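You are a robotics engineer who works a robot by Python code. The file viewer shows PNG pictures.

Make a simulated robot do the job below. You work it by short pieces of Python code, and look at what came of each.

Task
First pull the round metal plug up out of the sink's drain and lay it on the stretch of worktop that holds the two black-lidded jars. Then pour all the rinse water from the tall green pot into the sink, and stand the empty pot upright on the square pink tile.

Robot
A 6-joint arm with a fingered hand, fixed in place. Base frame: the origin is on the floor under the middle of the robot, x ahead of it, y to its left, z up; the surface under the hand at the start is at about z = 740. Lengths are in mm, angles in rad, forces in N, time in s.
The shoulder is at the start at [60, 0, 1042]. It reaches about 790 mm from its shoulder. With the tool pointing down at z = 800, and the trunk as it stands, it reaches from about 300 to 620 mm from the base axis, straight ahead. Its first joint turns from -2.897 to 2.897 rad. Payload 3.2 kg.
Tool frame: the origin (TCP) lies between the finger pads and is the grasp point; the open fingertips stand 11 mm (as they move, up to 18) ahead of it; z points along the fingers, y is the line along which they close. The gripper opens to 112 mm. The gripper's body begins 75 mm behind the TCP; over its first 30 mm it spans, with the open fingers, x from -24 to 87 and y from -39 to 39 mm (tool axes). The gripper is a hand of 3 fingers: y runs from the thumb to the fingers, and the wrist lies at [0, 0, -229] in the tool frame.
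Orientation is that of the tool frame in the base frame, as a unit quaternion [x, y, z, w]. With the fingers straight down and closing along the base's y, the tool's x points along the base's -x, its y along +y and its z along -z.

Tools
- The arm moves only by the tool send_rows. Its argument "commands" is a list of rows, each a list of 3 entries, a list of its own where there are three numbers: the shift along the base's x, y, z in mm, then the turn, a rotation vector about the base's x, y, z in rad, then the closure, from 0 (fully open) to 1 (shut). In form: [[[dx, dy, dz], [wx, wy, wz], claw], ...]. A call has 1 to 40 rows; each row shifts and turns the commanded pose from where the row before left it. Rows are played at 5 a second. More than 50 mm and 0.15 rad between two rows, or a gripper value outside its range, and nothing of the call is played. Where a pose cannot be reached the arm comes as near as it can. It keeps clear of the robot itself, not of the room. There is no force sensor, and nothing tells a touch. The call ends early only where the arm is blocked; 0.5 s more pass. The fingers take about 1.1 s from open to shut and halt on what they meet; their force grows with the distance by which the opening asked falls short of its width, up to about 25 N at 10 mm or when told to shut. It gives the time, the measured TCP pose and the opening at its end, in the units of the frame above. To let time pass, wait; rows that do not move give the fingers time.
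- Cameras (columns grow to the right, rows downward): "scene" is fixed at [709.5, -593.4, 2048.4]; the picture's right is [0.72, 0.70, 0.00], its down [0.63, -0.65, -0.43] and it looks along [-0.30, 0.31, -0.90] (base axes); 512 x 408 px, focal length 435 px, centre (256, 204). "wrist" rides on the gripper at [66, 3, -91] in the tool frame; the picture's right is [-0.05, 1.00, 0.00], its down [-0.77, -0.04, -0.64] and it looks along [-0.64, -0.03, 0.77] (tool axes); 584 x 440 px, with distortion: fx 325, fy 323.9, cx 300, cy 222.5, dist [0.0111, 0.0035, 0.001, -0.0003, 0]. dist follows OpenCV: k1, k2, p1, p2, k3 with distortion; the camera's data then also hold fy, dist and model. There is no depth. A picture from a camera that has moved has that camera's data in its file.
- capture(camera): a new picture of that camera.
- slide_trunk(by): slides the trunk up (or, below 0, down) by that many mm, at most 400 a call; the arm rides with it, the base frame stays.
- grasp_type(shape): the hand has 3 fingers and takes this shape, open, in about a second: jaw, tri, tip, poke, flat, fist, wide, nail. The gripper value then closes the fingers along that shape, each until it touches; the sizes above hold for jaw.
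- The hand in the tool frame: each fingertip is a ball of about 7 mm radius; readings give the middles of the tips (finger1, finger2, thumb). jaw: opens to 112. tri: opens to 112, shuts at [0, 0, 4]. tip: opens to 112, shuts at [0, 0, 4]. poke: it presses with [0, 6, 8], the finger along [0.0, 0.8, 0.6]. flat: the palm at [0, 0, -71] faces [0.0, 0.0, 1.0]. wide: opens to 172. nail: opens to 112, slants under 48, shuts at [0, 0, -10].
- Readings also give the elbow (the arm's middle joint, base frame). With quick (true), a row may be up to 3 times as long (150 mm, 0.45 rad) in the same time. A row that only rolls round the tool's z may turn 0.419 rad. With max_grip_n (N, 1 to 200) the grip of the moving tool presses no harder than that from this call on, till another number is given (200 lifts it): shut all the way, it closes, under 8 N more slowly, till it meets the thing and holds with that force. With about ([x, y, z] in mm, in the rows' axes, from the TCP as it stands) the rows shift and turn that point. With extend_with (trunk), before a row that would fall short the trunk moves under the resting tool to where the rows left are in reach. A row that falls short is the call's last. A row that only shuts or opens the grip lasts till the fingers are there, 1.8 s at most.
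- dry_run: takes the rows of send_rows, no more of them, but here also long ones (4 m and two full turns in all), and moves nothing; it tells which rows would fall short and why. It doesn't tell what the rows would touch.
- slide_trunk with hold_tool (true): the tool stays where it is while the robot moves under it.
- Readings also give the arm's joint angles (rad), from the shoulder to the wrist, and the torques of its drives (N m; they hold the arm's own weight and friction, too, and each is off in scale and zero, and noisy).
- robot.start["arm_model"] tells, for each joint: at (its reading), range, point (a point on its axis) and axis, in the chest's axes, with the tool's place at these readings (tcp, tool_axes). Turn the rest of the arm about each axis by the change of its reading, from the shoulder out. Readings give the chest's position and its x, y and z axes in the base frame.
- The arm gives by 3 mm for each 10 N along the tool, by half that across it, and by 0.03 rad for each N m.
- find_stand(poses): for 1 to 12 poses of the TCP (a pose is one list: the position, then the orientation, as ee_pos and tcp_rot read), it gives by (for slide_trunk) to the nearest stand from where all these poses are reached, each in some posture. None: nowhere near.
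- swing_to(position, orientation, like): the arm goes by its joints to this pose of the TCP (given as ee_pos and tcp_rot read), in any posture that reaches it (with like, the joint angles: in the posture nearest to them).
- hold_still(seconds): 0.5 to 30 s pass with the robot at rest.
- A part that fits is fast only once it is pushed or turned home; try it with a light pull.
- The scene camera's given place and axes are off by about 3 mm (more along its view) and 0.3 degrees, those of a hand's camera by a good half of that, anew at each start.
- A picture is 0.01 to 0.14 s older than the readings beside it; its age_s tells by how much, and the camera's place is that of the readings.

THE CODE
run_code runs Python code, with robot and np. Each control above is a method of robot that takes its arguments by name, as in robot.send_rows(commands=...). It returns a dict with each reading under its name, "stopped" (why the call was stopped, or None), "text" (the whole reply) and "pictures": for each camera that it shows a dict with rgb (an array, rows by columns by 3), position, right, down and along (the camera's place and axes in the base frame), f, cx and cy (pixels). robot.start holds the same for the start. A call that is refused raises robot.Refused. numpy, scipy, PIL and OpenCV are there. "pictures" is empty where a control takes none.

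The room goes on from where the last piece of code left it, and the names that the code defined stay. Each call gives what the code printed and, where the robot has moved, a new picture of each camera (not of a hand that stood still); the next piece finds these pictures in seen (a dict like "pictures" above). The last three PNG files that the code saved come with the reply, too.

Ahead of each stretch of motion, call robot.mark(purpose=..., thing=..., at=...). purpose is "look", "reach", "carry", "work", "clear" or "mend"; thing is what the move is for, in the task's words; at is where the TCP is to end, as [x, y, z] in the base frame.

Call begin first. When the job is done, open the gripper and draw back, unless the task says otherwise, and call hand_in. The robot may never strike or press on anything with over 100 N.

Request:
begin()

```text
The code runs in /workdir/runs/start0.
time: 0.0
ee_pos: [356.3, 197.7, 1182.1]
tcp_rot: [0.0, 1.0, 0.0, 0.0]
finger_gap: 111.8
shape: jaw
fingertips: [[10.0, 61.8, 5.4], [-10.1, 62.0, 4.7], [-0.5, -62.7, 4.9]]
joint angles: [-0.59, 0.26, 0.0, 1.082, -0.815, 2.26, -1.796]
joint torques: [-0.12, -7.24, -0.21, -4.02, -0.11, 0.12, 0.1]
elbow: [147.0, 61.0, 1317.9]
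trunk travel left (down, up): [-525.0, 65.0]
chest position: [-0.7, -0.3, 1042.9]
chest axes: [[1.0, 0.0, 0.0], [0.0, 1.0, -0.0001], [0.0, 0.0001, 1.0]]
at 0 s; pictures: scene, wrist
```

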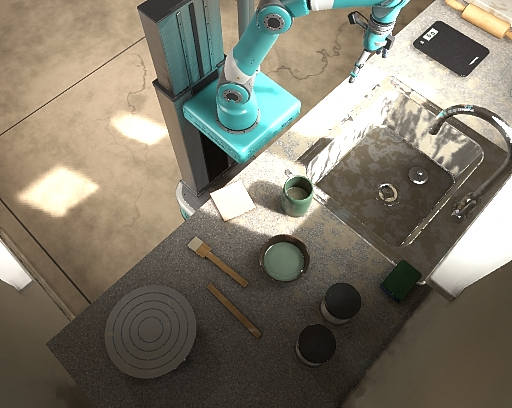

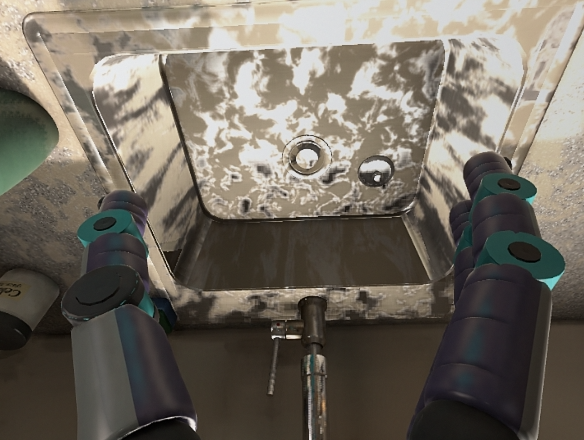

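```python
import numpy as np, cv2
from PIL import Image
st=robot.start
print(st.keys())
for k,v in st.items():
    if k not in ('pictures',): print(k, v)
for c,p in st['pictures'].items():
    print(c,{k:v for k,v in p.items() if k!='rgb'})
def crop(img,x0,y0,x1,y1,s,name,gamma=1.0):
    a=img[y0:y1,x0:x1].astype(float)/255
    a=(a**gamma*255).astype(np.uint8)
    a=cv2.resize(a,None,fx=s,fy=s,interpolation=cv2.INTER_CUBIC)
    Image.fromarray(a).save(name)
S=st['pictures']['scene'];W=st['pictures']['wrist']
crop(S['rgb'],0,0,512,408,2.5,'a.png',0.7)
crop(S['rgb'],190,140,350,300,7,'b.png',0.8)
crop(S['rgb'],340,90,512,250,7,'c.png',0.8)
```

```text
dict_keys(['stopped', 'text', 'time', 'ee_pos', 'tcp_rot', 'finger_gap', 'shape', 'fingertips', 'joint angles', 'joint torques', 'elbow', 'trunk travel left (down, up)', 'chest position', 'chest axes', 'pictures', 'arm_model'])
stopped None
text time: 0.0
ee_pos: [356.3, 197.7, 1182.1]
tcp_rot: [0.0, 1.0, 0.0, 0.0]
finger_gap: 111.8
shape: jaw
fingertips: [[10.0, 61.8, 5.4], [-10.1, 62.0, 4.7], [-0.5, -62.7, 4.9]]
joint angles: [-0.59, 0.26, 0.0, 1.082, -0.815, 2.26, -1.796]
joint torques: [-0.12, -7.24, -0.21, -4.02, -0.11, 0.12, 0.1]
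elbow: [147.0, 61.0, 1317.9]
trunk travel left (down, up): [-525.0, 65.0]
chest position: [-0.7, -0.3, 1042.9]
chest axes: [[1.0, 0.0, 0.0], [0.0, 1.0, -0.0001], [0.0, 0.0001, 1.0]]
time 0.0
ee_pos [356.3, 197.7, 1182.1]
tcp_rot [0.0, 1.0, 0.0, 0.0]
finger_gap 111.8
shape jaw
fingertips [[10.0, 61.8, 5.4], [-10.1, 62.0, 4.7], [-0.5, -62.7, 4.9]]
joint angles [-0.59, 0.26, 0.0, 1.082, -0.815, 2.26, -1.796]
joint torques [-0.12, -7.24, -0.21, -4.02, -0.11, 0.12, 0.1]
elbow [147.0, 61.0, 1317.9]
trunk travel left (down, up) [-525.0, 65.0]
chest position [-0.7, -0.3, 1042.9]
chest axes [[1.0, 0.0, 0.0], [0.0, 1.0, -0.0001], [0.0, 0.0001, 1.0]]
arm_model {'at': [-0.58957, 0.2597, 0.0, 1.08263, -0.81437, 2.25968, -1.79559], 'range': [[-2.86234, 2.86234], [-1.46608, 2.05949], [0.0, 0.0], [0.03491, 2.56563], [-2.86234, 2.86234], [-2.86234, 2.86234], [-3.00197, 3.00197]], 'point': [[60.0, -0.1, -152.2], [60.0, -0.1, 0.1], [79.0, 12.6, 85.8], [150.4, 60.3, 277.2], [211.7, 101.3, 329.2], [355.5, 197.5, 369.4], [355.5, 197.5, 299.4]], 'axis': [[0.0, 0.0001, -1.0], [-0.556, 0.8312, 0.0001], [0.0, 0.0, 0.0], [-0.556, 0.8312, 0.0001], [0.8096, 0.5415, 0.2265], [0.193, 0.8442, -0.5], [0.0, 0.0002, -1.0]], 'slides': [False, False, False, False, False, False, False], 'tcp': [355.5, 197.5, 140.7], 'tool_axes': [[-1.0, 0.0, 0.0], [0.0, 1.0, 0.0002], [0.0, 0.0002, -1.0]]}
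scene {'position': array([ 709.5, -593.4, 2048.4]), 'right': array([0.7179, 0.6962, 0.    ]), 'down': array([ 0.6288, -0.6485, -0.429 ]), 'along': array([-0.2987,  0.308 , -0.9033]), 'f': 435.0, 'cx': 256.0, 'cy': 204.0, 'age_s': 0.113}
wrist {'position': array([ 288.5,  200.7, 1273.8]), 'right': array([0.0459, 0.9989, 0.001 ]), 'down': array([ 0.7711, -0.0361,  0.6356]), 'along': array([ 0.635 , -0.0284, -0.772 ]), 'f': 325.0, 'cx': 300.0, 'cy': 222.5, 'fy': 323.9, 'dist': array([ 0.0111,  0.0035,  0.001 , -0.0003,  0.    ]), 'model': 'radial', 'age_s': 0.111}
at 0 s; pictures: a.png, b.png, c.png
```

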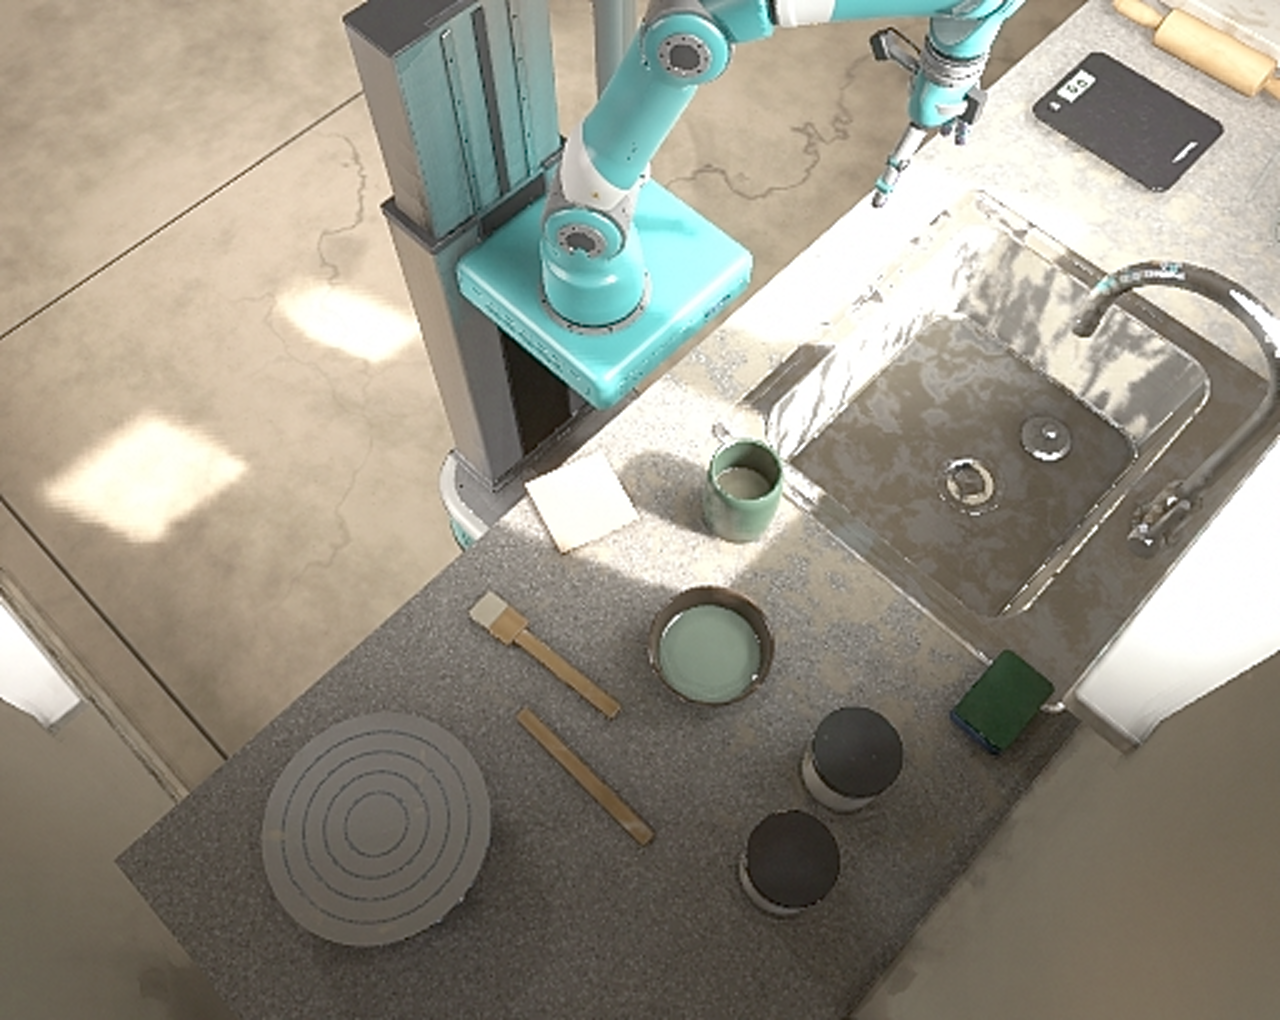

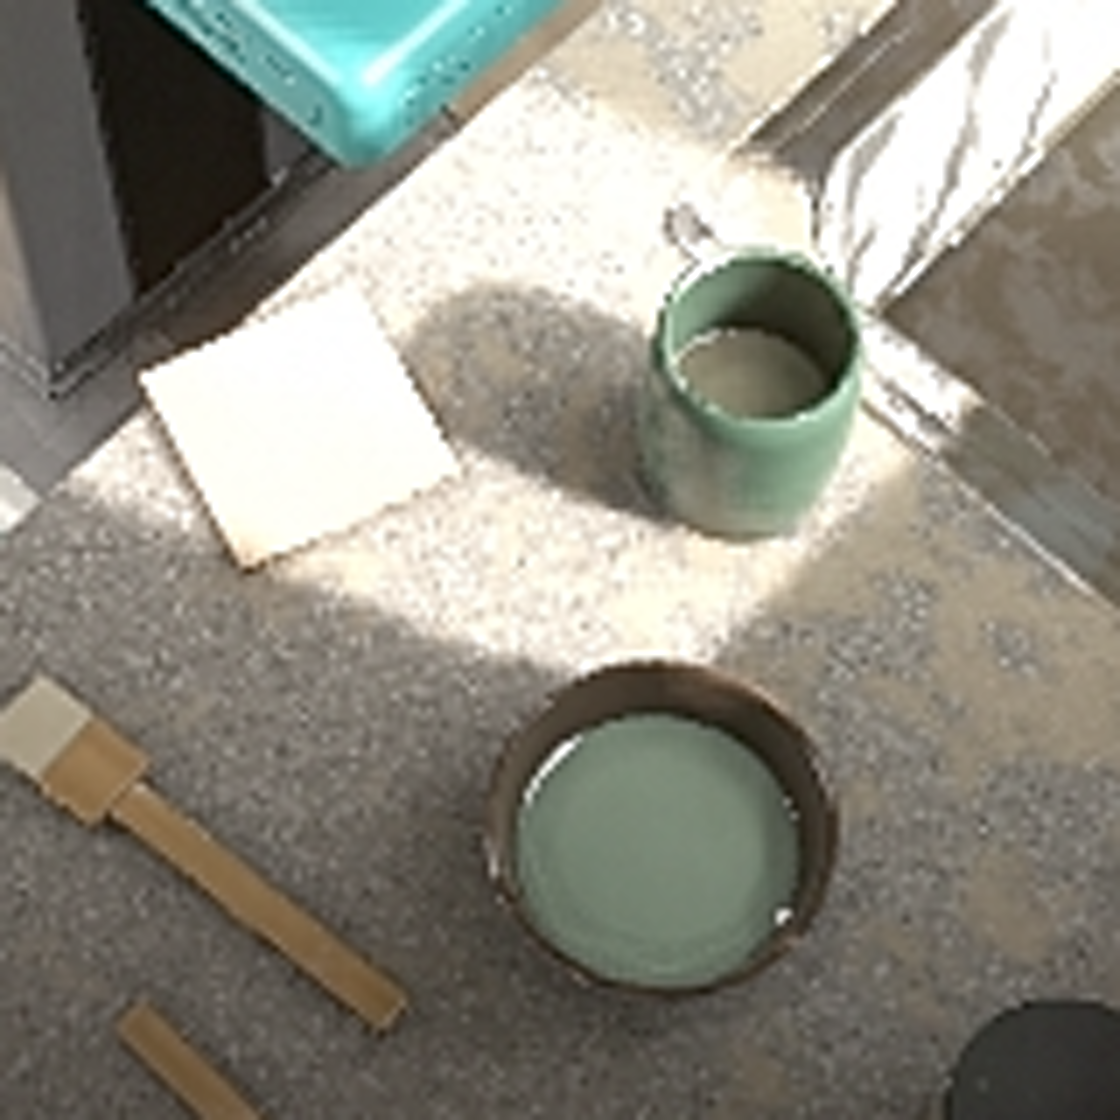

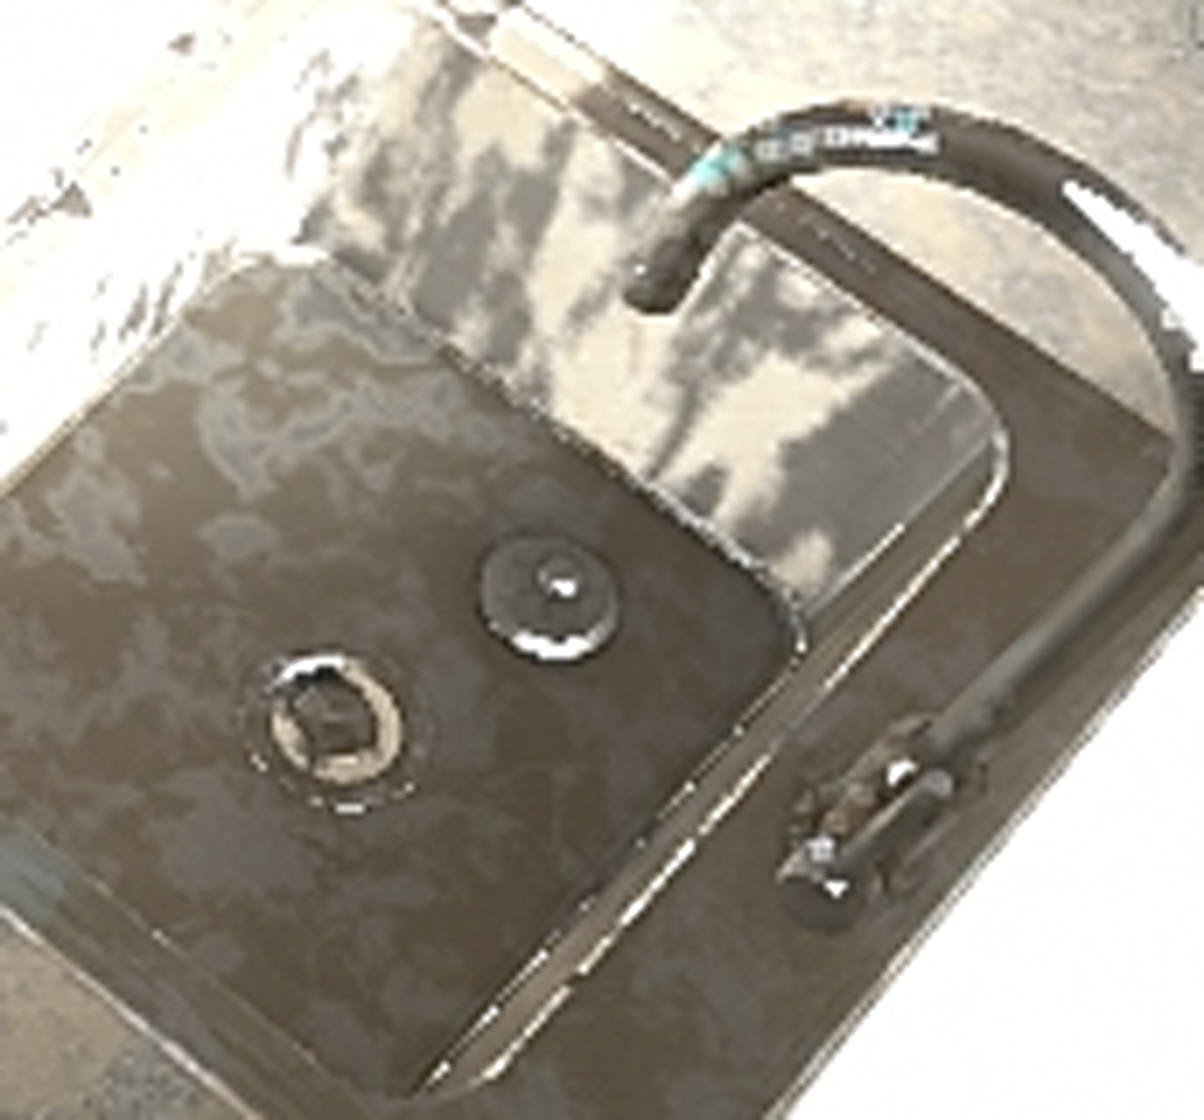

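```python
crop(W['rgb'],0,0,584,440,2.2,'a.png',0.8)
crop(W['rgb'],270,110,410,210,9,'b.png',1.0)
crop(W['rgb'],230,270,390,440,6,'c.png',0.7)
```

```text
at 0 s; pictures: a.png, b.png, c.png
```

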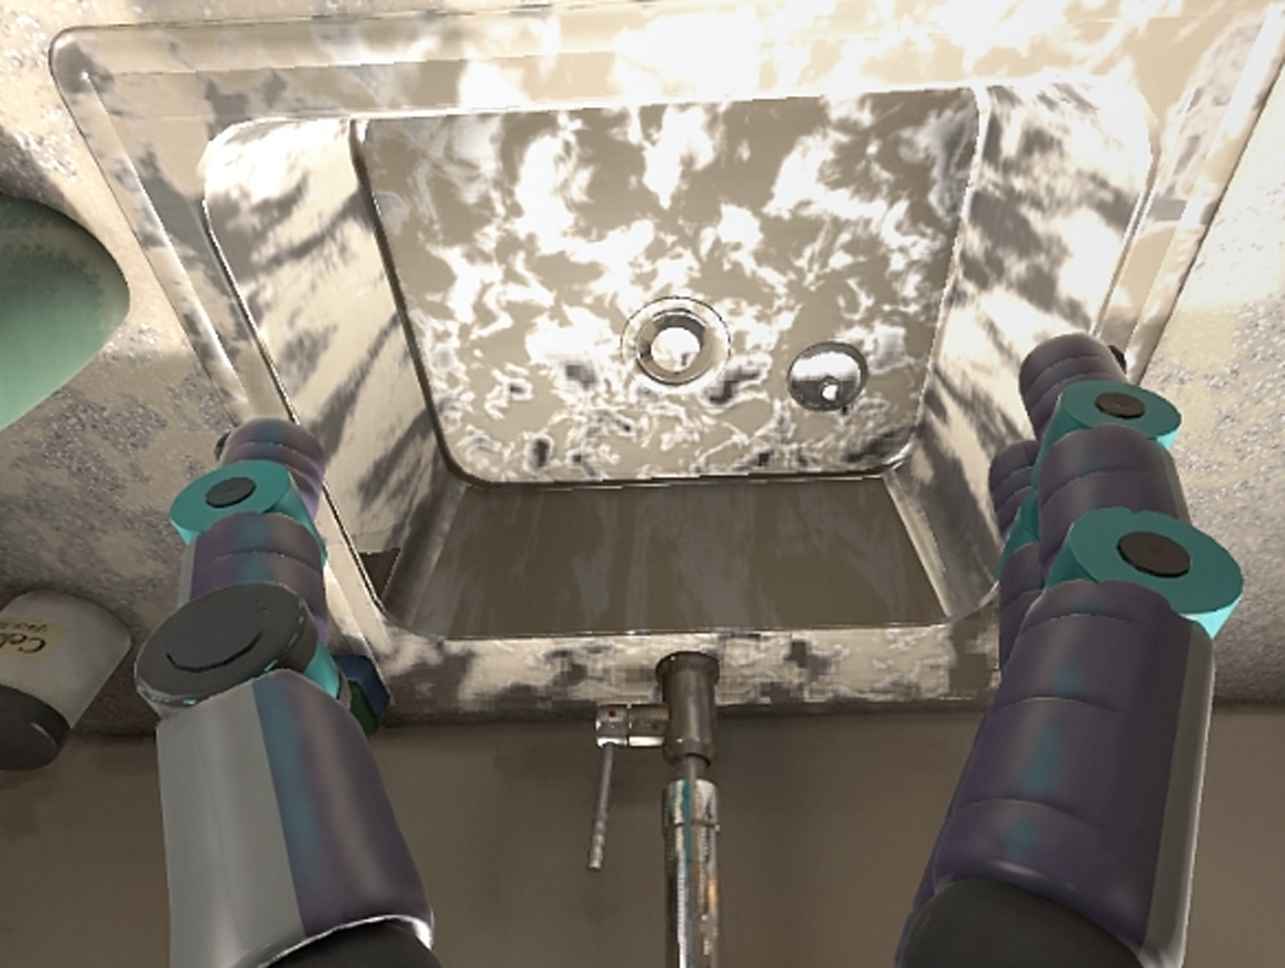

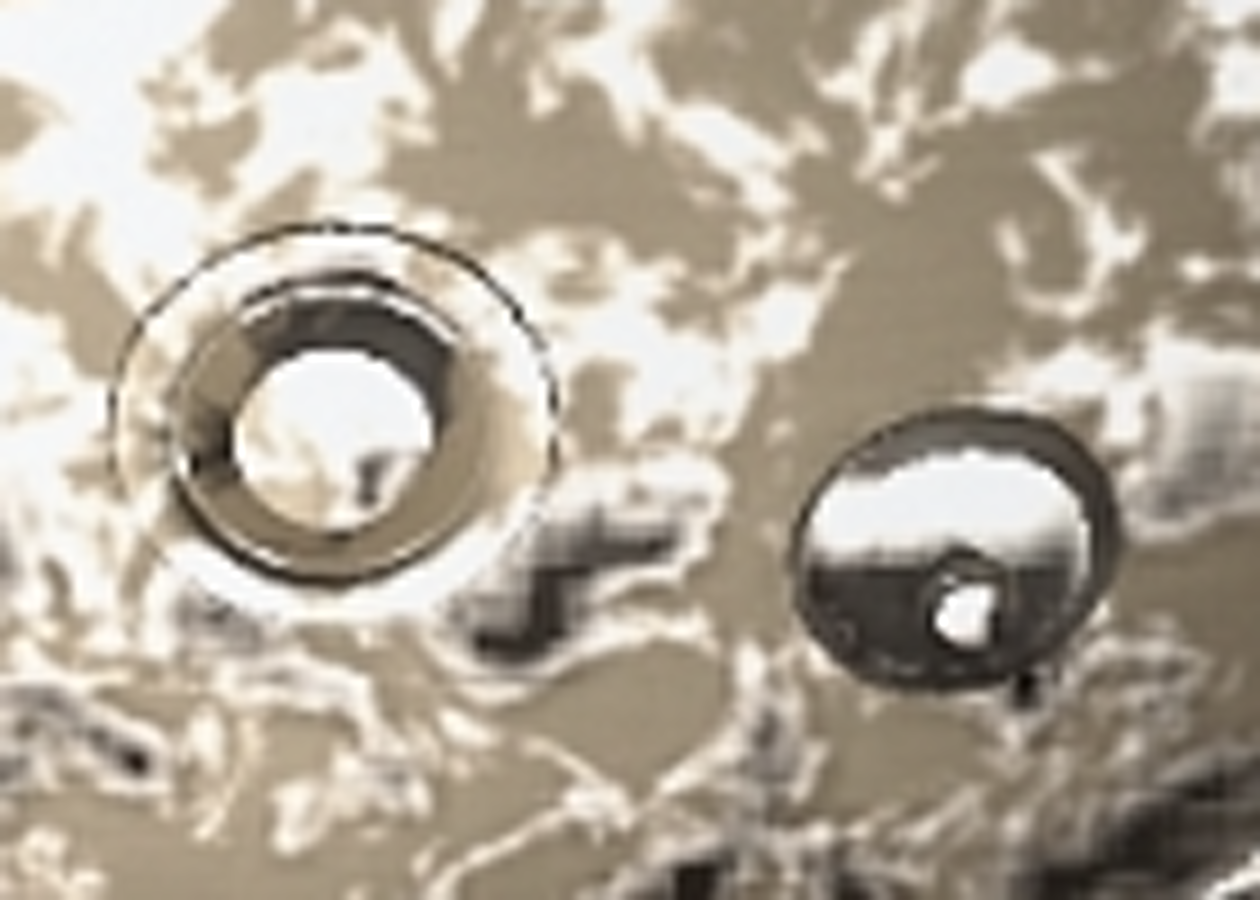

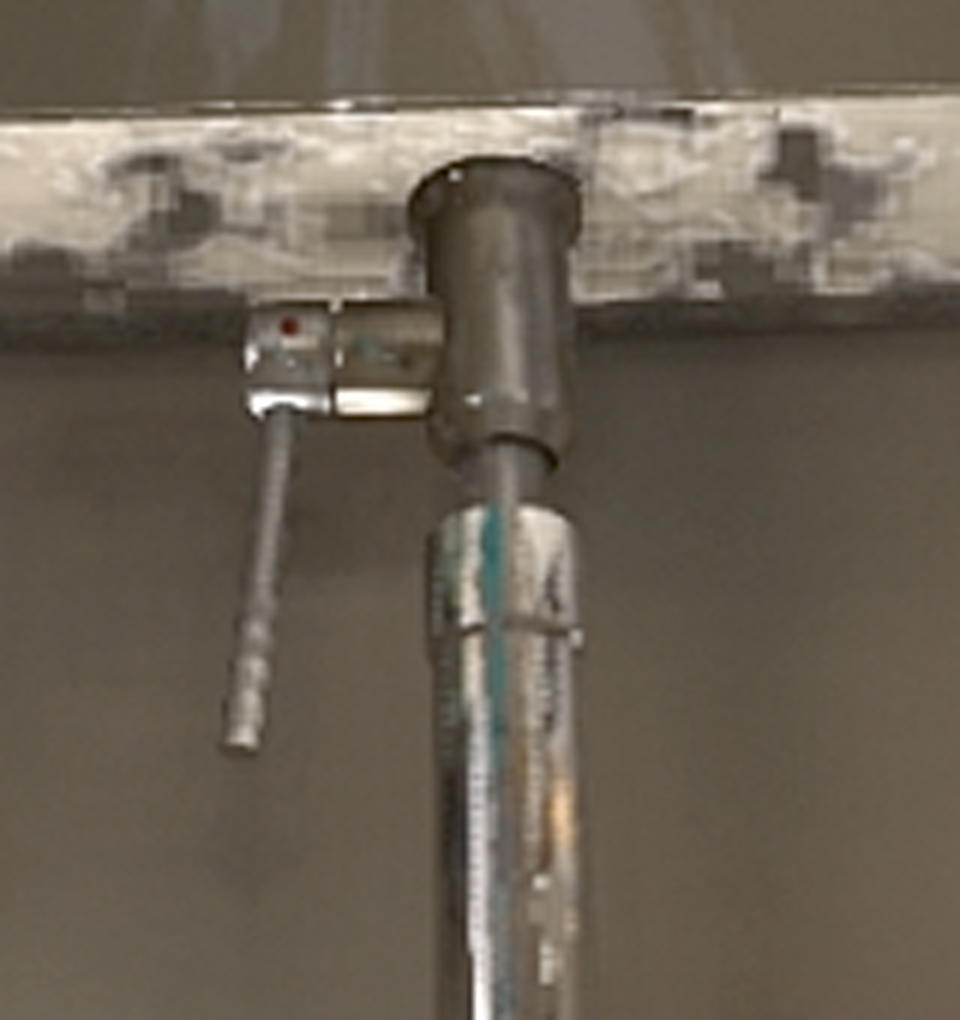

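```python
def ray(P,u,v):
    if 'dist' in P and P.get('dist') is not None:
        K=np.array([[P['f'],0,P['cx']],[0,P['fy'],P['cy']],[0,0,1]])
        x,y=cv2.undistortPoints(np.array([[[u,v]]],float),K,np.array(P['dist']))[0,0]
    else:
        x,y=(u-P['cx'])/P['f'],(v-P['cy'])/P['f']
    d=x*np.array(P['right'])+y*np.array(P['down'])+np.array(P['along'])
    return np.array(P['position'],float),d/np.linalg.norm(d)
def atz(P,u,v,z):
    o,d=ray(P,u,v); return o+d*(z-o[2])/d[2]
def tri(*obs):
    A=np.zeros((3,3));b=np.zeros(3);rs=[]
    for P,u,v in obs:
        o,d=ray(P,u,v);M=np.eye(3)-np.outer(d,d);A+=M;b+=M@o;rs.append((o,M))
    x=np.linalg.solve(A,b)
    return x.round(1),[round(float(np.linalg.norm(M@(x-o))),1) for o,M in rs]
def proj(P,X):
    X=np.atleast_2d(X)-np.array(P['position'])
    c=np.stack([X@P['right'],X@P['down'],X@P['along']],1)
    if 'dist' in P:
        K=np.array([[P['f'],0,P['cx']],[0,P['fy'],P['cy']],[0,0,1]])
        return cv2.projectPoints(c,np.zeros(3),np.zeros(3),K,np.array(P['dist']))[0][:,0]
    return np.stack([P['cx']+P['f']*c[:,0]/c[:,2],P['cy']+P['f']*c[:,1]/c[:,2]],1)
# crop pixel -> image coordinate (pixel edge = 0 convention)
def cp(x0,y0,s,u,v): return (x0+u/s,y0+v/s)
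sc=lambda u,v:(S,*cp(340,90,7,u,v))
wc=lambda u,v:(W,*cp(270,110,9,u,v))
print('ring',tri(sc(337,727),wc(335,425)))
print('inner',tri(sc(330,715),wc(333,440)))
print('disc',tri(sc(550,597),wc(958,550)))
print('knob',tri(sc(558,580),wc(968,603)))
print('spout tip',tri(sc(655,295),(W,*cp(230,270,6,503,540))))
print('tap base',tri(sc(890,810),(W,*cp(230,270,6,497,215))))
print('lever tip',tri(sc(935,785),(W,*cp(230,270,6,243,745))))
wa=lambda u,v:(W,u/2.2,v/2.2)
sa=lambda u,v:(S,u/2.5,v/2.5)
print('sink corner',tri(sa(738,407),wa(60,35)))
for z in (740,):
  for n,p in dict(cornerA=(738,407),cornerB=(978,187),inA=(768,425),inB=(975,220),inC=(1213,385),inD=(1000,620),tile1=(525,485),tile2=(598,453),tile3=(638,516),tile4=(563,552),edge1=(115,860),edge2=(1090,0),wall=(850,1015),wall2=(1080,715),sponge=(1003,700),bowl=(710,655)).items():
    print(n,atz(*sa(*p),z).round())
```

```text
ring (array([572.4, 197.8, 734.1]), [5.2, 5.2])
inner (array([568.4, 195.9, 744.9]), [7.1, 7.1])
disc (array([604.4, 325.9, 740.2]), [5.4, 5.4])
knob (array([603.8, 323.2, 760.8]), [6.5, 6.5])
spout tip (array([ 587.6,  197. , 1114.2]), [4.5, 4.5])
tap base (array([773.3, 203.8, 922.7]), [2.8, 2.8])
lever tip (array([ 774.5,  131.8, 1065.2]), [5.6, 5.6])
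sink corner (array([325.6, -37. , 935.1]), [5.2, 5.2])
cornerA [264.  62. 740.]
cornerB [267. 616. 740.]
inA [313.  69. 740.]
inB [303. 560. 740.]
inC [721. 555. 740.]
inD [713.  60. 740.]
tile1 [ 140. -228.  740.]
tile2 [ 176. -125.  740.]
tile3 [ 281. -155.  740.]
tile4 [ 247. -261.  740.]
edge1 [ 153. -891.  740.]
edge2 [ 157. 1084.  740.]
wall [ 866. -426.  740.]
wall2 [856.  28. 740.]
sponge [777. -22. 740.]
bowl [ 480. -231.  740.]
at 0 s; pictures: none, as the robot has not moved
```

```python
for z in (920,):
  for n,p in dict(cornerA=(738,407),cornerB=(978,187),inA=(768,425),inB=(975,220),inC=(1213,385),inD=(1000,620),tile1=(525,485),tile2=(598,453),tile3=(638,516),tile4=(563,552),edge1=(115,860),edge2=(1090,0),wall=(850,1015),wall2=(1080,715),sponge=(1003,700),bowl=(710,655),jar1=(838,780),jar2=(778,882),potbase=(738,515),brush=(615,712),stick=(650,838)).items():
    print(n,atz(*sa(*p),z).round())
  for n,p in dict(cornerA=(55,35),inA=(215,130),inB=(1140,90),inC=(990,620),inD=(400,635),wall=(900,705),frontin=(640,103),left=(150,300),leftin=(250,330),right=(1205,260),rightin=(1130,260)).items():
    print('w',n,atz(*wa(*p),z).round())
for z in (900,910,920,930):
    print(z,atz(*sa(900,545),z).round(),atz(*sa(960,632),z).round(),atz(*wa(150,285),z).round(), atz(*wa(80,120),z).round())
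crop(S['rgb'],270,160,325,225,18,'a.png',1.0)
crop(S['rgb'],200,170,265,230,16,'b.png',2.5)
crop(S['rgb'],270,230,440,390,7,'c.png',0.6)
```

```text
cornerA [326. -28. 920.]
cornerB [328. 449. 920.]
inA [368. -22. 920.]
inB [359. 401. 920.]
inC [719. 397. 920.]
inD [713. -30. 920.]
tile1 [ 218. -279.  920.]
tile2 [ 249. -190.  920.]
tile3 [ 340. -216.  920.]
tile4 [ 311. -307.  920.]
edge1 [ 230. -850.  920.]
edge2 [233. 853. 920.]
wall [ 845. -449.  920.]
wall2 [836. -57. 920.]
sponge [ 768. -101.  920.]
bowl [ 511. -280.  920.]
jar1 [ 696. -288.  920.]
jar2 [ 718. -406.  920.]
potbase [ 421. -135.  920.]
brush [ 482. -396.  920.]
stick [ 598. -464.  920.]
w cornerA [322. -52. 920.]
w inA [360.  -3. 920.]
w inB [363. 407. 920.]
w inC [718. 430. 920.]
w inD [715. -18. 920.]
w wall [827. 381. 920.]
w frontin [357. 189. 920.]
w left [438. -72. 920.]
w leftin [457. -28. 920.]
w right [442. 469. 920.]
w rightin [440. 431. 920.]
900 [576. -25. 900.] [689. -62. 900.] [438. -83. 900.] [357. -75. 900.]
910 [577. -30. 910.] [689. -67. 910.] [434. -76. 910.] [356. -67. 910.]
920 [578. -35. 920.] [689. -71. 920.] [430. -68. 920.] [354. -60. 920.]
930 [579. -40. 930.] [690. -76. 930.] [426. -61. 930.] [352. -53. 930.]
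at 0 s; pictures: a.png, b.png, c.png
```

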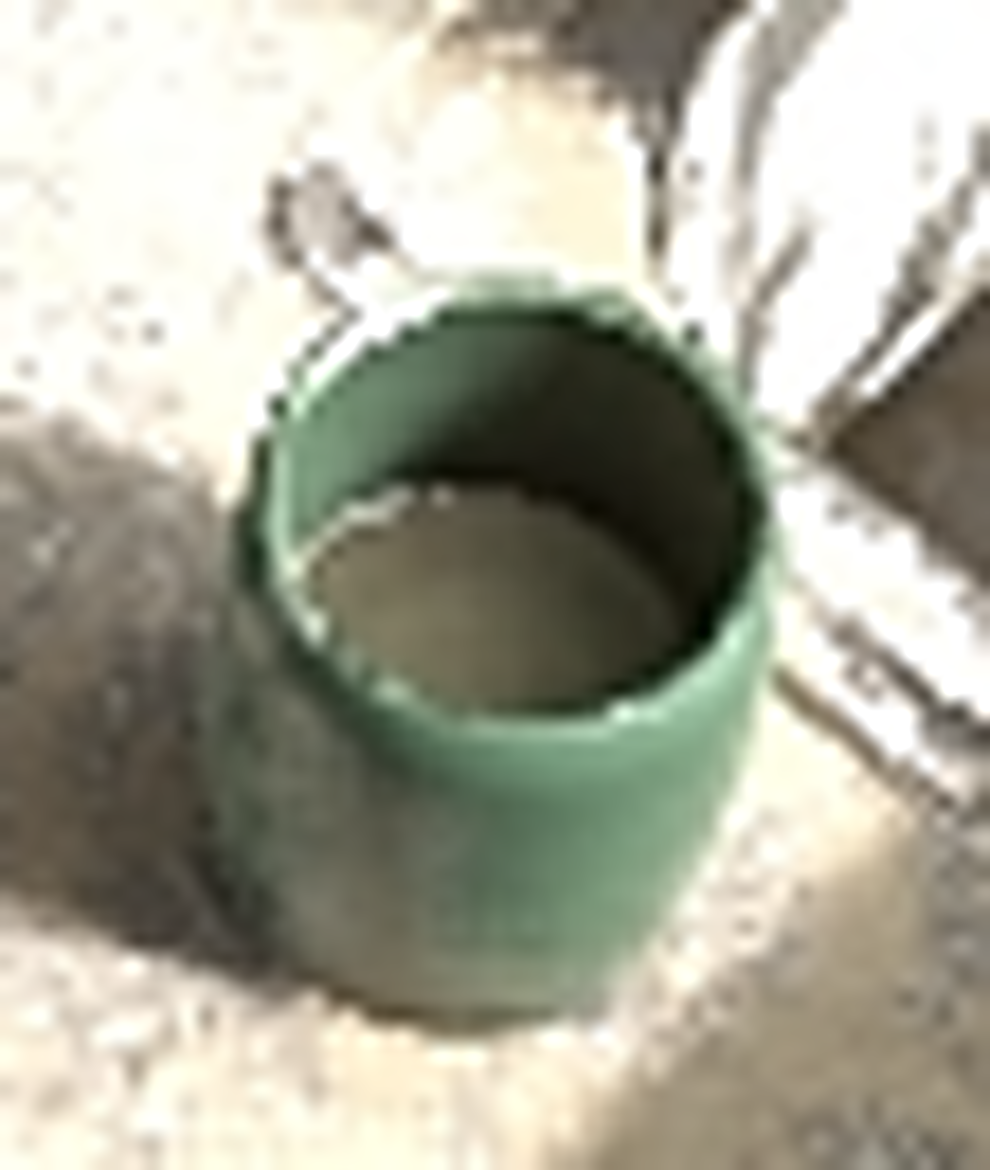

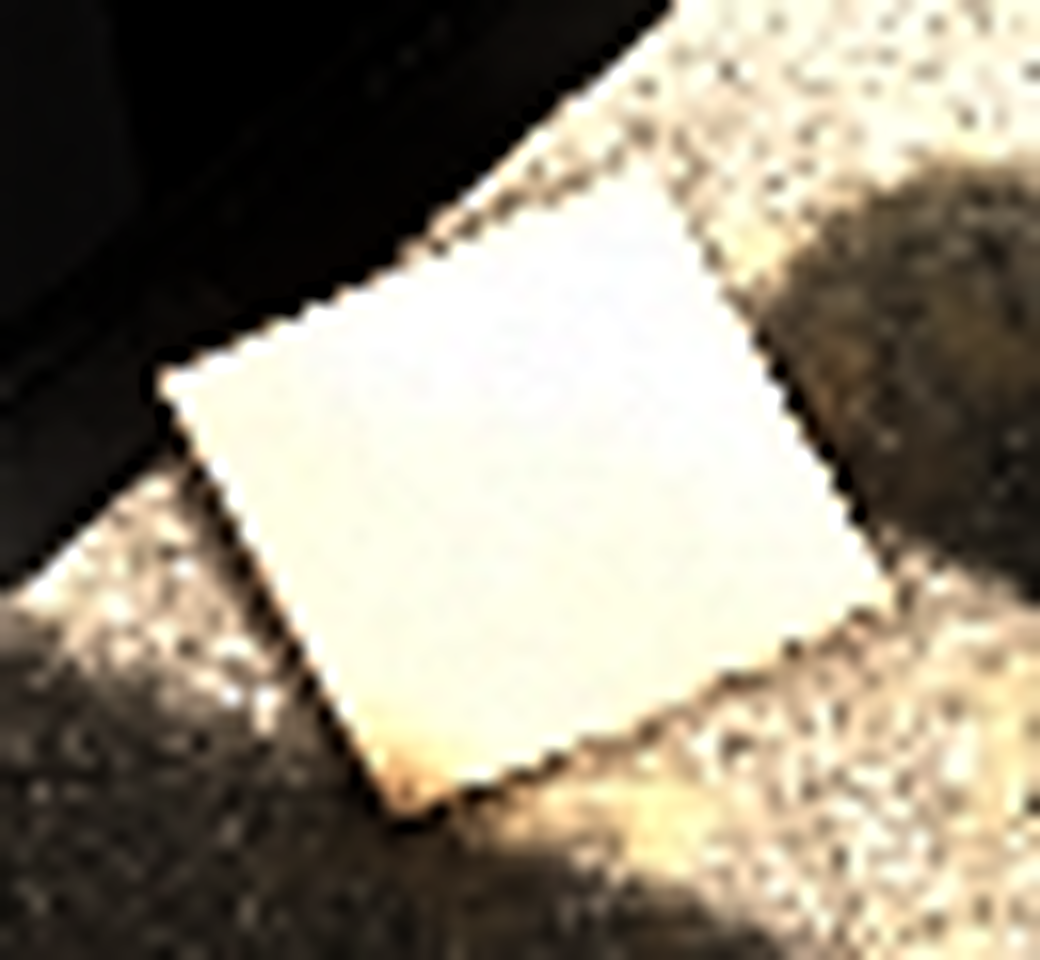

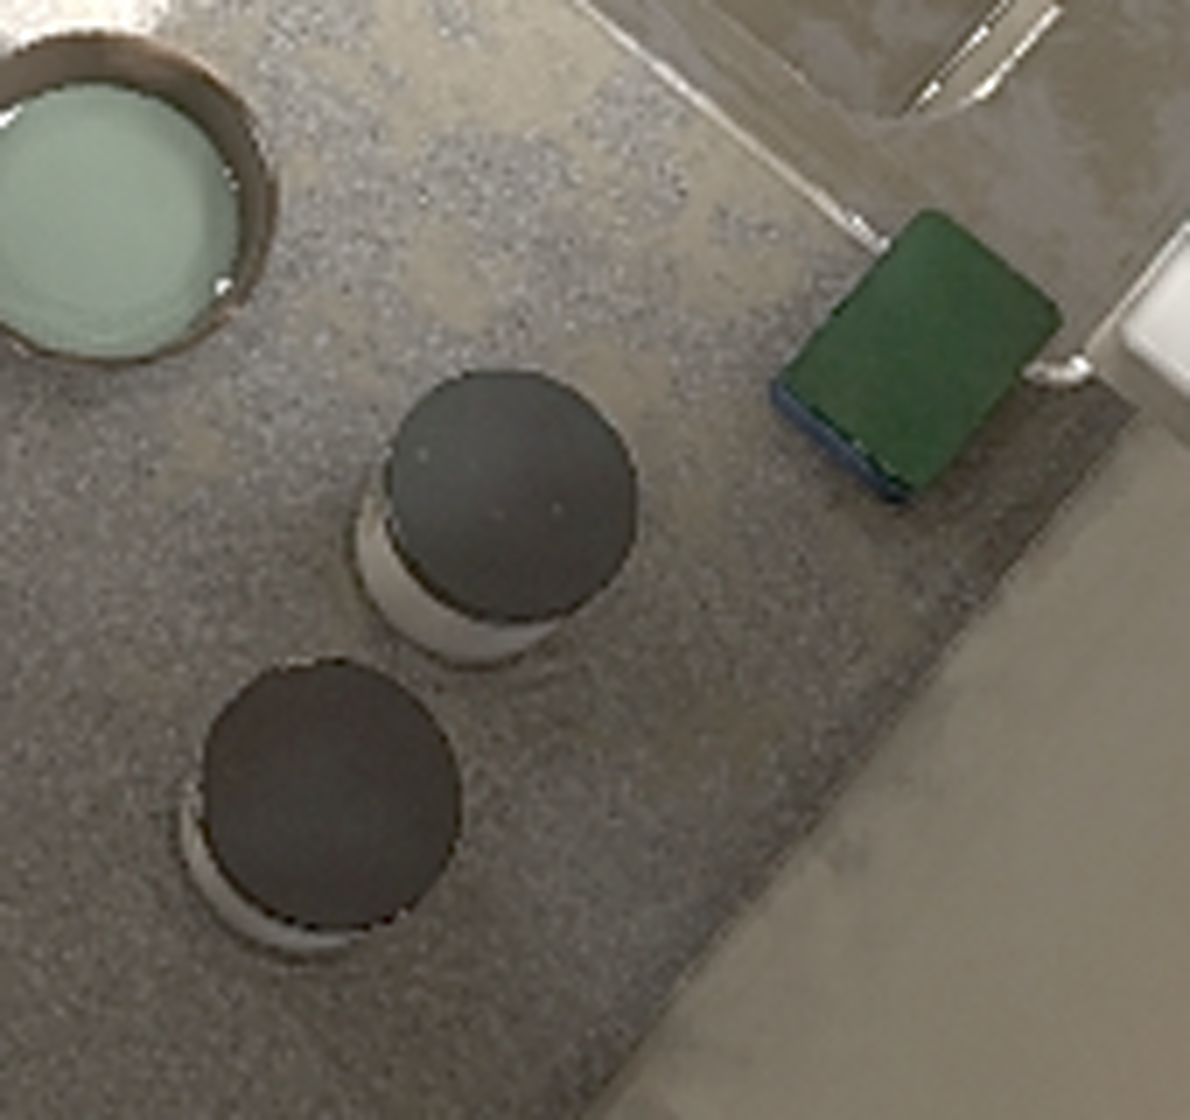

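```python
from scipy.spatial.transform import Rotation as R, Slerp
from scipy.optimize import least_squares
AM=st['arm_model']
q0=np.array(AM['at']);PT=np.array(AM['point']);AX=np.array(AM['axis']);RG=np.array(AM['range'])
T0=np.array(AM['tcp']);R0=np.array(AM['tool_axes']).T
def fk(q,chest=(0,0,1042)):
    Rm=np.eye(3);t=np.zeros(3);pts=[];axs=[]
    for i in range(7):
        pts.append(Rm@PT[i]+t+chest);axs.append(Rm@AX[i])
        if np.linalg.norm(AX[i])<.5: continue
        r=R.from_rotvec(AX[i]/np.linalg.norm(AX[i])*(q[i]-q0[i])).as_matrix()
        t=t+Rm@(PT[i]-r@PT[i]);Rm=Rm@r
    return Rm@T0+t+chest,Rm@R0,np.array(pts),np.array(axs)
IDX=[0,1,3,4,5,6]
def ik(p,Rt,qs,chest=(0,0,1042),bounded=True):
    def f(x):
        q=np.zeros(7);q[IDX]=x
        a,b,_,_=fk(q,chest)
        return np.r_[a-p,200*R.from_matrix(b@Rt.T).as_rotvec()]
    x0=np.clip(np.array(qs)[IDX],RG[IDX,0]+1e-4,RG[IDX,1]-1e-4)
    s=least_squares(f,x0,bounds=(RG[IDX,0],RG[IDX,1]) if bounded else (-np.inf,np.inf))
    q=np.zeros(7);q[IDX]=s.x
    return q,np.linalg.norm(s.fun)
Rdown=R.from_quat([0,1,0,0]).as_matrix()
def ori(yaw,tilt,roll=0):
    # yaw of the lean, lean forward from vertical, roll about tool z (deg)
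    return (R.from_euler('z',yaw,degrees=True)*R.from_euler('y',-tilt,degrees=True)).as_matrix()@Rdown@R.from_euler('z',roll,degrees=True).as_matrix()
for p,o in [((470,230,900),(15,10)),((572,198,755),(15,0)),((572,198,755),(15,15)),((604,325,760),(30,20)),((604,325,760),(30,25)),((600,-150,940),(-15,15)),((600,-150,940),(-15,25))]:
    q,e=ik(np.array(p),ori(*o),q0); print(p,o,q.round(2),round(e,1),fk(q)[2][[3,5]].round().tolist())
# tap arc in the plane y=200
def aty(P,u,v,y):
    o,d=ray(P,u,v); return o+d*(y-o[1])/d[1]
for p in [(655,295),(690,215),(760,155),(880,135),(1000,165),(1120,260),(1190,400),(1150,540),(960,730)]:
    print(aty(*sc(*p),198).round())
crop(S['rgb'],300,0,430,95,9,'a.png',1.0)
```

```text
(470, 230, 900) (15, 10) [-0.53  0.64  0.    1.59 -0.3   0.87 -1.48] 0.0 [[236.0, 104.0, 1258.0], [432.0, 220.0, 1125.0]]
(572, 198, 755) (15, 0) [-0.37  1.39  0.    0.6  -0.38  1.35 -1.84] 0.0 [[337.0, 107.0, 1061.0], [572.0, 198.0, 984.0]]
(572, 198, 755) (15, 15) [-0.38  1.13  0.    1.23 -0.22  0.61 -1.56] 0.0 [[322.0, 105.0, 1137.0], [515.0, 183.0, 976.0]]
(604, 325, 760) (30, 20) [-0.54  1.51  0.    0.39 -0.29  1.05 -1.83] 0.0 [[315.0, 153.0, 1027.0], [536.0, 286.0, 975.0]]
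(604, 325, 760) (30, 25) [-0.54  1.35  0.    0.76 -0.19  0.69 -1.72] 0.0 [[314.0, 152.0, 1073.0], [520.0, 277.0, 967.0]]
(600, -150, 940) (-15, 15) [ 0.27  0.84  0.    1.06 -0.31  1.15 -1.89] 0.0 [[294.0, -65.0, 1214.0], [543.0, -135.0, 1161.0]]
(600, -150, 940) (-15, 25) [ 0.27  0.71  0.    1.36 -0.18  0.73 -1.78] 0.0 [[271.0, -59.0, 1244.0], [507.0, -125.0, 1147.0]]
[ 586.  198. 1106.]
[ 581.  198. 1151.]
[ 590.  198. 1194.]
[ 619.  198. 1232.]
[ 655.  198. 1249.]
[ 703.  198. 1243.]
[ 747.  198. 1210.]
[ 770.  198. 1146.]
[ 771.  198. 1003.]
at 0 s; pictures: a.png
```

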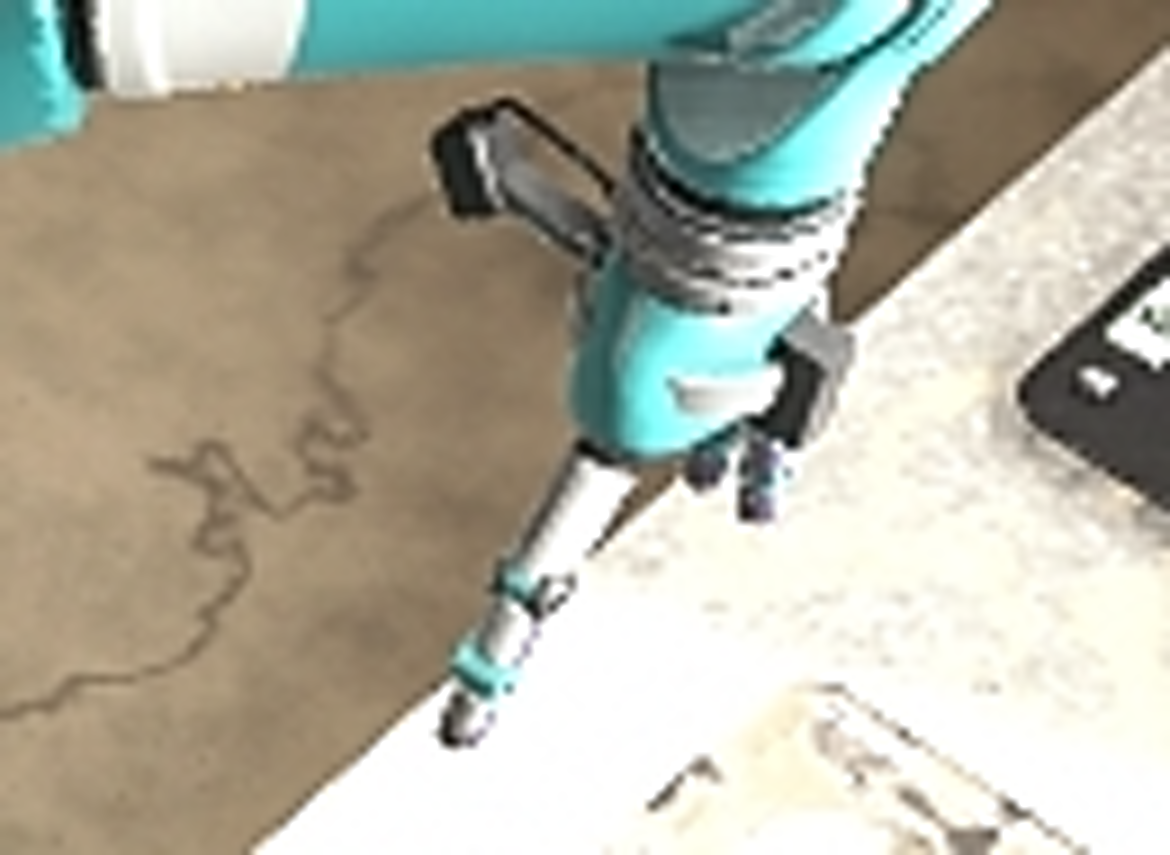

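```python
from scipy.interpolate import CubicSpline, PchipInterpolator
cur={'p':np.array(st['ee_pos']),'R':R.from_quat(st['tcp_rot']).as_matrix(),'g':0.0,'q':q0.copy(),'chest':np.array(st['chest position'])}
def show(r):
    for k in ('time','stopped','ee_pos','tcp_rot','finger_gap','fingertips','joint angles','joint torques','chest position'):
        print(k,r.get(k))
def upd(r):
    cur['q']=np.array(r['joint angles']);cur['chest']=np.array(r['chest position']);cur['mp']=np.array(r['ee_pos']);cur['mR']=R.from_quat(r['tcp_rot']).as_matrix()
def plan(wps,v=35,w=0.11,ease=True,start=None):
    """wps: list of (p,R,g). Smooth path through them; returns list of poses"""
    s0=start or (cur['p'],cur['R'],cur['g'])
    P=[np.array(s0[0],float)]+[np.array(x[0],float) for x in wps]
    Rs=[s0[1]]+[x[1] for x in wps];G=[s0[2]]+[x[2] for x in wps]
    d=[max(np.linalg.norm(P[i+1]-P[i])/v,R.from_matrix(Rs[i+1]@Rs[i].T).magnitude()/w,1e-3) for i in range(len(wps))]
    t=np.r_[0,np.cumsum(d)]
    sp=PchipInterpolator(t,np.array(P));sl=Slerp(t,R.from_matrix(Rs))
    n=int(np.ceil(t[-1]))+(2 if ease else 0)
    wt=np.ones(n)
    if ease and n>=4: wt[0]=wt[-1]=0.35;wt[1]=wt[-2]=0.75
    ts=np.minimum(np.cumsum(wt)/wt.sum()*t[-1],t[-1])
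    return [(sp(x),sl(x).as_matrix(),float(np.interp(x,t,G))) for x in ts]
def torows(poses,start=None):
    p,Rm=(cur['p'],cur['R']) if start is None else start
    rows=[]
    for a,b,g in poses:
        rows.append([(a-p).tolist(),R.from_matrix(b@Rm.T).as_rotvec().tolist(),float(np.clip(g,0,1))]);p,Rm=a,b
    return rows
def check(poses,q=None,chest=None,every=1,pr=True):
    q=cur['q'] if q is None else q; chest=cur['chest'] if chest is None else chest
    out=[]
    for i,(a,b,g) in enumerate(poses):
        qn,e=ik(a,b,q,chest);pts=fk(qn,chest)[2]
        if pr and (i%every==0 or i==len(poses)-1 or e>1): print(i,a.round(),qn[IDX].round(2),'dq',round(abs(qn-q).max(),2),'e',round(e,1),'elb',pts[3].round(),'wr',pts[5].round())
        q=qn;out.append((q,e))
    return out
def run(poses,**kw):
    r=None
    for i in range(0,len(poses),40):
        ch=poses[i:i+40]
        r=robot.send_rows(commands=torows(ch),**kw)
        cur['p'],cur['R'],cur['g']=np.array(ch[-1][0],float),ch[-1][1],ch[-1][2];upd(r)
        if r['stopped']: print('STOPPED',r['text']);break
    print('err',(cur['mp']-cur['p']).round(1),R.from_matrix(cur['mR']@cur['R'].T).as_rotvec().round(3))
    return r
ps=plan([((490,220,870),ori(15,10),0.0)])
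check(ps,every=3)
print(robot.dry_run(commands=torows(ps))['text'])
robot.mark(purpose='reach',thing='round metal plug',at=[490,220,870])
r=run(ps);show(r)
```

```text
0 [ 361.  198. 1171.] [-0.58  0.26  1.13 -0.76  2.17 -1.75] dq 0.09 e 0.0 elb [ 150.   60. 1320.] wr [ 360.  198. 1400.]
3 [ 397.  204. 1087.] [-0.56  0.3   1.4  -0.53  1.67 -1.59] dq 0.16 e 0.0 elb [ 161.   63. 1315.] wr [ 385.  202. 1316.]
6 [436. 211. 995.] [-0.53  0.44  1.54 -0.38  1.25 -1.53] dq 0.13 e 0.0 elb [ 194.   78. 1296.] wr [ 413.  206. 1223.]
9 [476. 218. 904.] [-0.5   0.65  1.56 -0.3   0.91 -1.51] dq 0.1 e 0.0 elb [ 240.   98. 1258.] wr [ 441.  209. 1130.]
11 [490. 220. 870.] [-0.49  0.74  1.54 -0.27  0.81 -1.51] dq 0.03 e 0.0 elb [ 257.  105. 1239.] wr [ 452.  210. 1095.]
every row is in reach
fingertips at the last pose, as now bent (base frame): [[464.0, 278.0, 864.0], [483.0, 283.0, 867.0], [506.0, 159.0, 867.0]]
err [-1.2 -0.1  1.6] [-0.    -0.001 -0.004]
time 2.9
stopped None
ee_pos [488.8, 219.9, 871.6]
tcp_rot [-0.128, 0.988, 0.011, 0.087]
finger_gap 111.8
fingertips [[10.0, 61.8, 5.4], [-10.1, 62.0, 4.7], [-0.5, -62.7, 4.9]]
joint angles [-0.494, 0.73, 0.0, 1.55, -0.274, 0.806, -1.499]
joint torques [0.02, -11.01, -0.11, -3.65, -0.07, -0.05, 0.14]
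chest position [-0.7, -0.3, 1042.9]
at 3 s; pictures: scene, wrist
```

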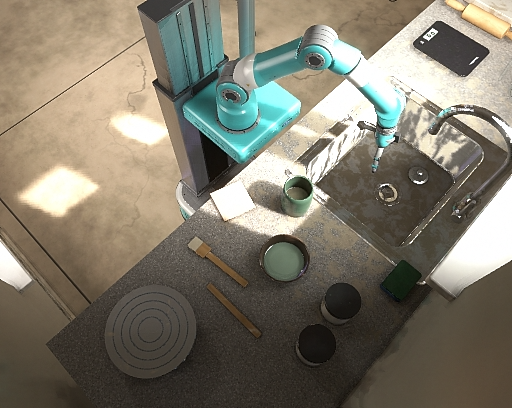

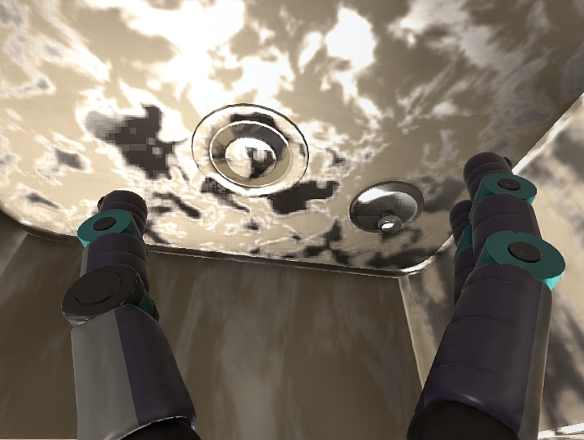

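```python
W1=seen['wrist'];S1=seen['scene']
crop(W1['rgb'],180,90,320,210,8,'a.png',1.0)
crop(W1['rgb'],335,165,440,250,11,'b.png',0.8)
Wr=cv2.rotate(cv2.resize(W1['rgb'][60:290,160:460],None,fx=4,fy=4,interpolation=cv2.INTER_LANCZOS4),cv2.ROTATE_180)
Image.fromarray(Wr).save('c.png')
```

```text
at 3 s; pictures: a.png, b.png, c.png
```

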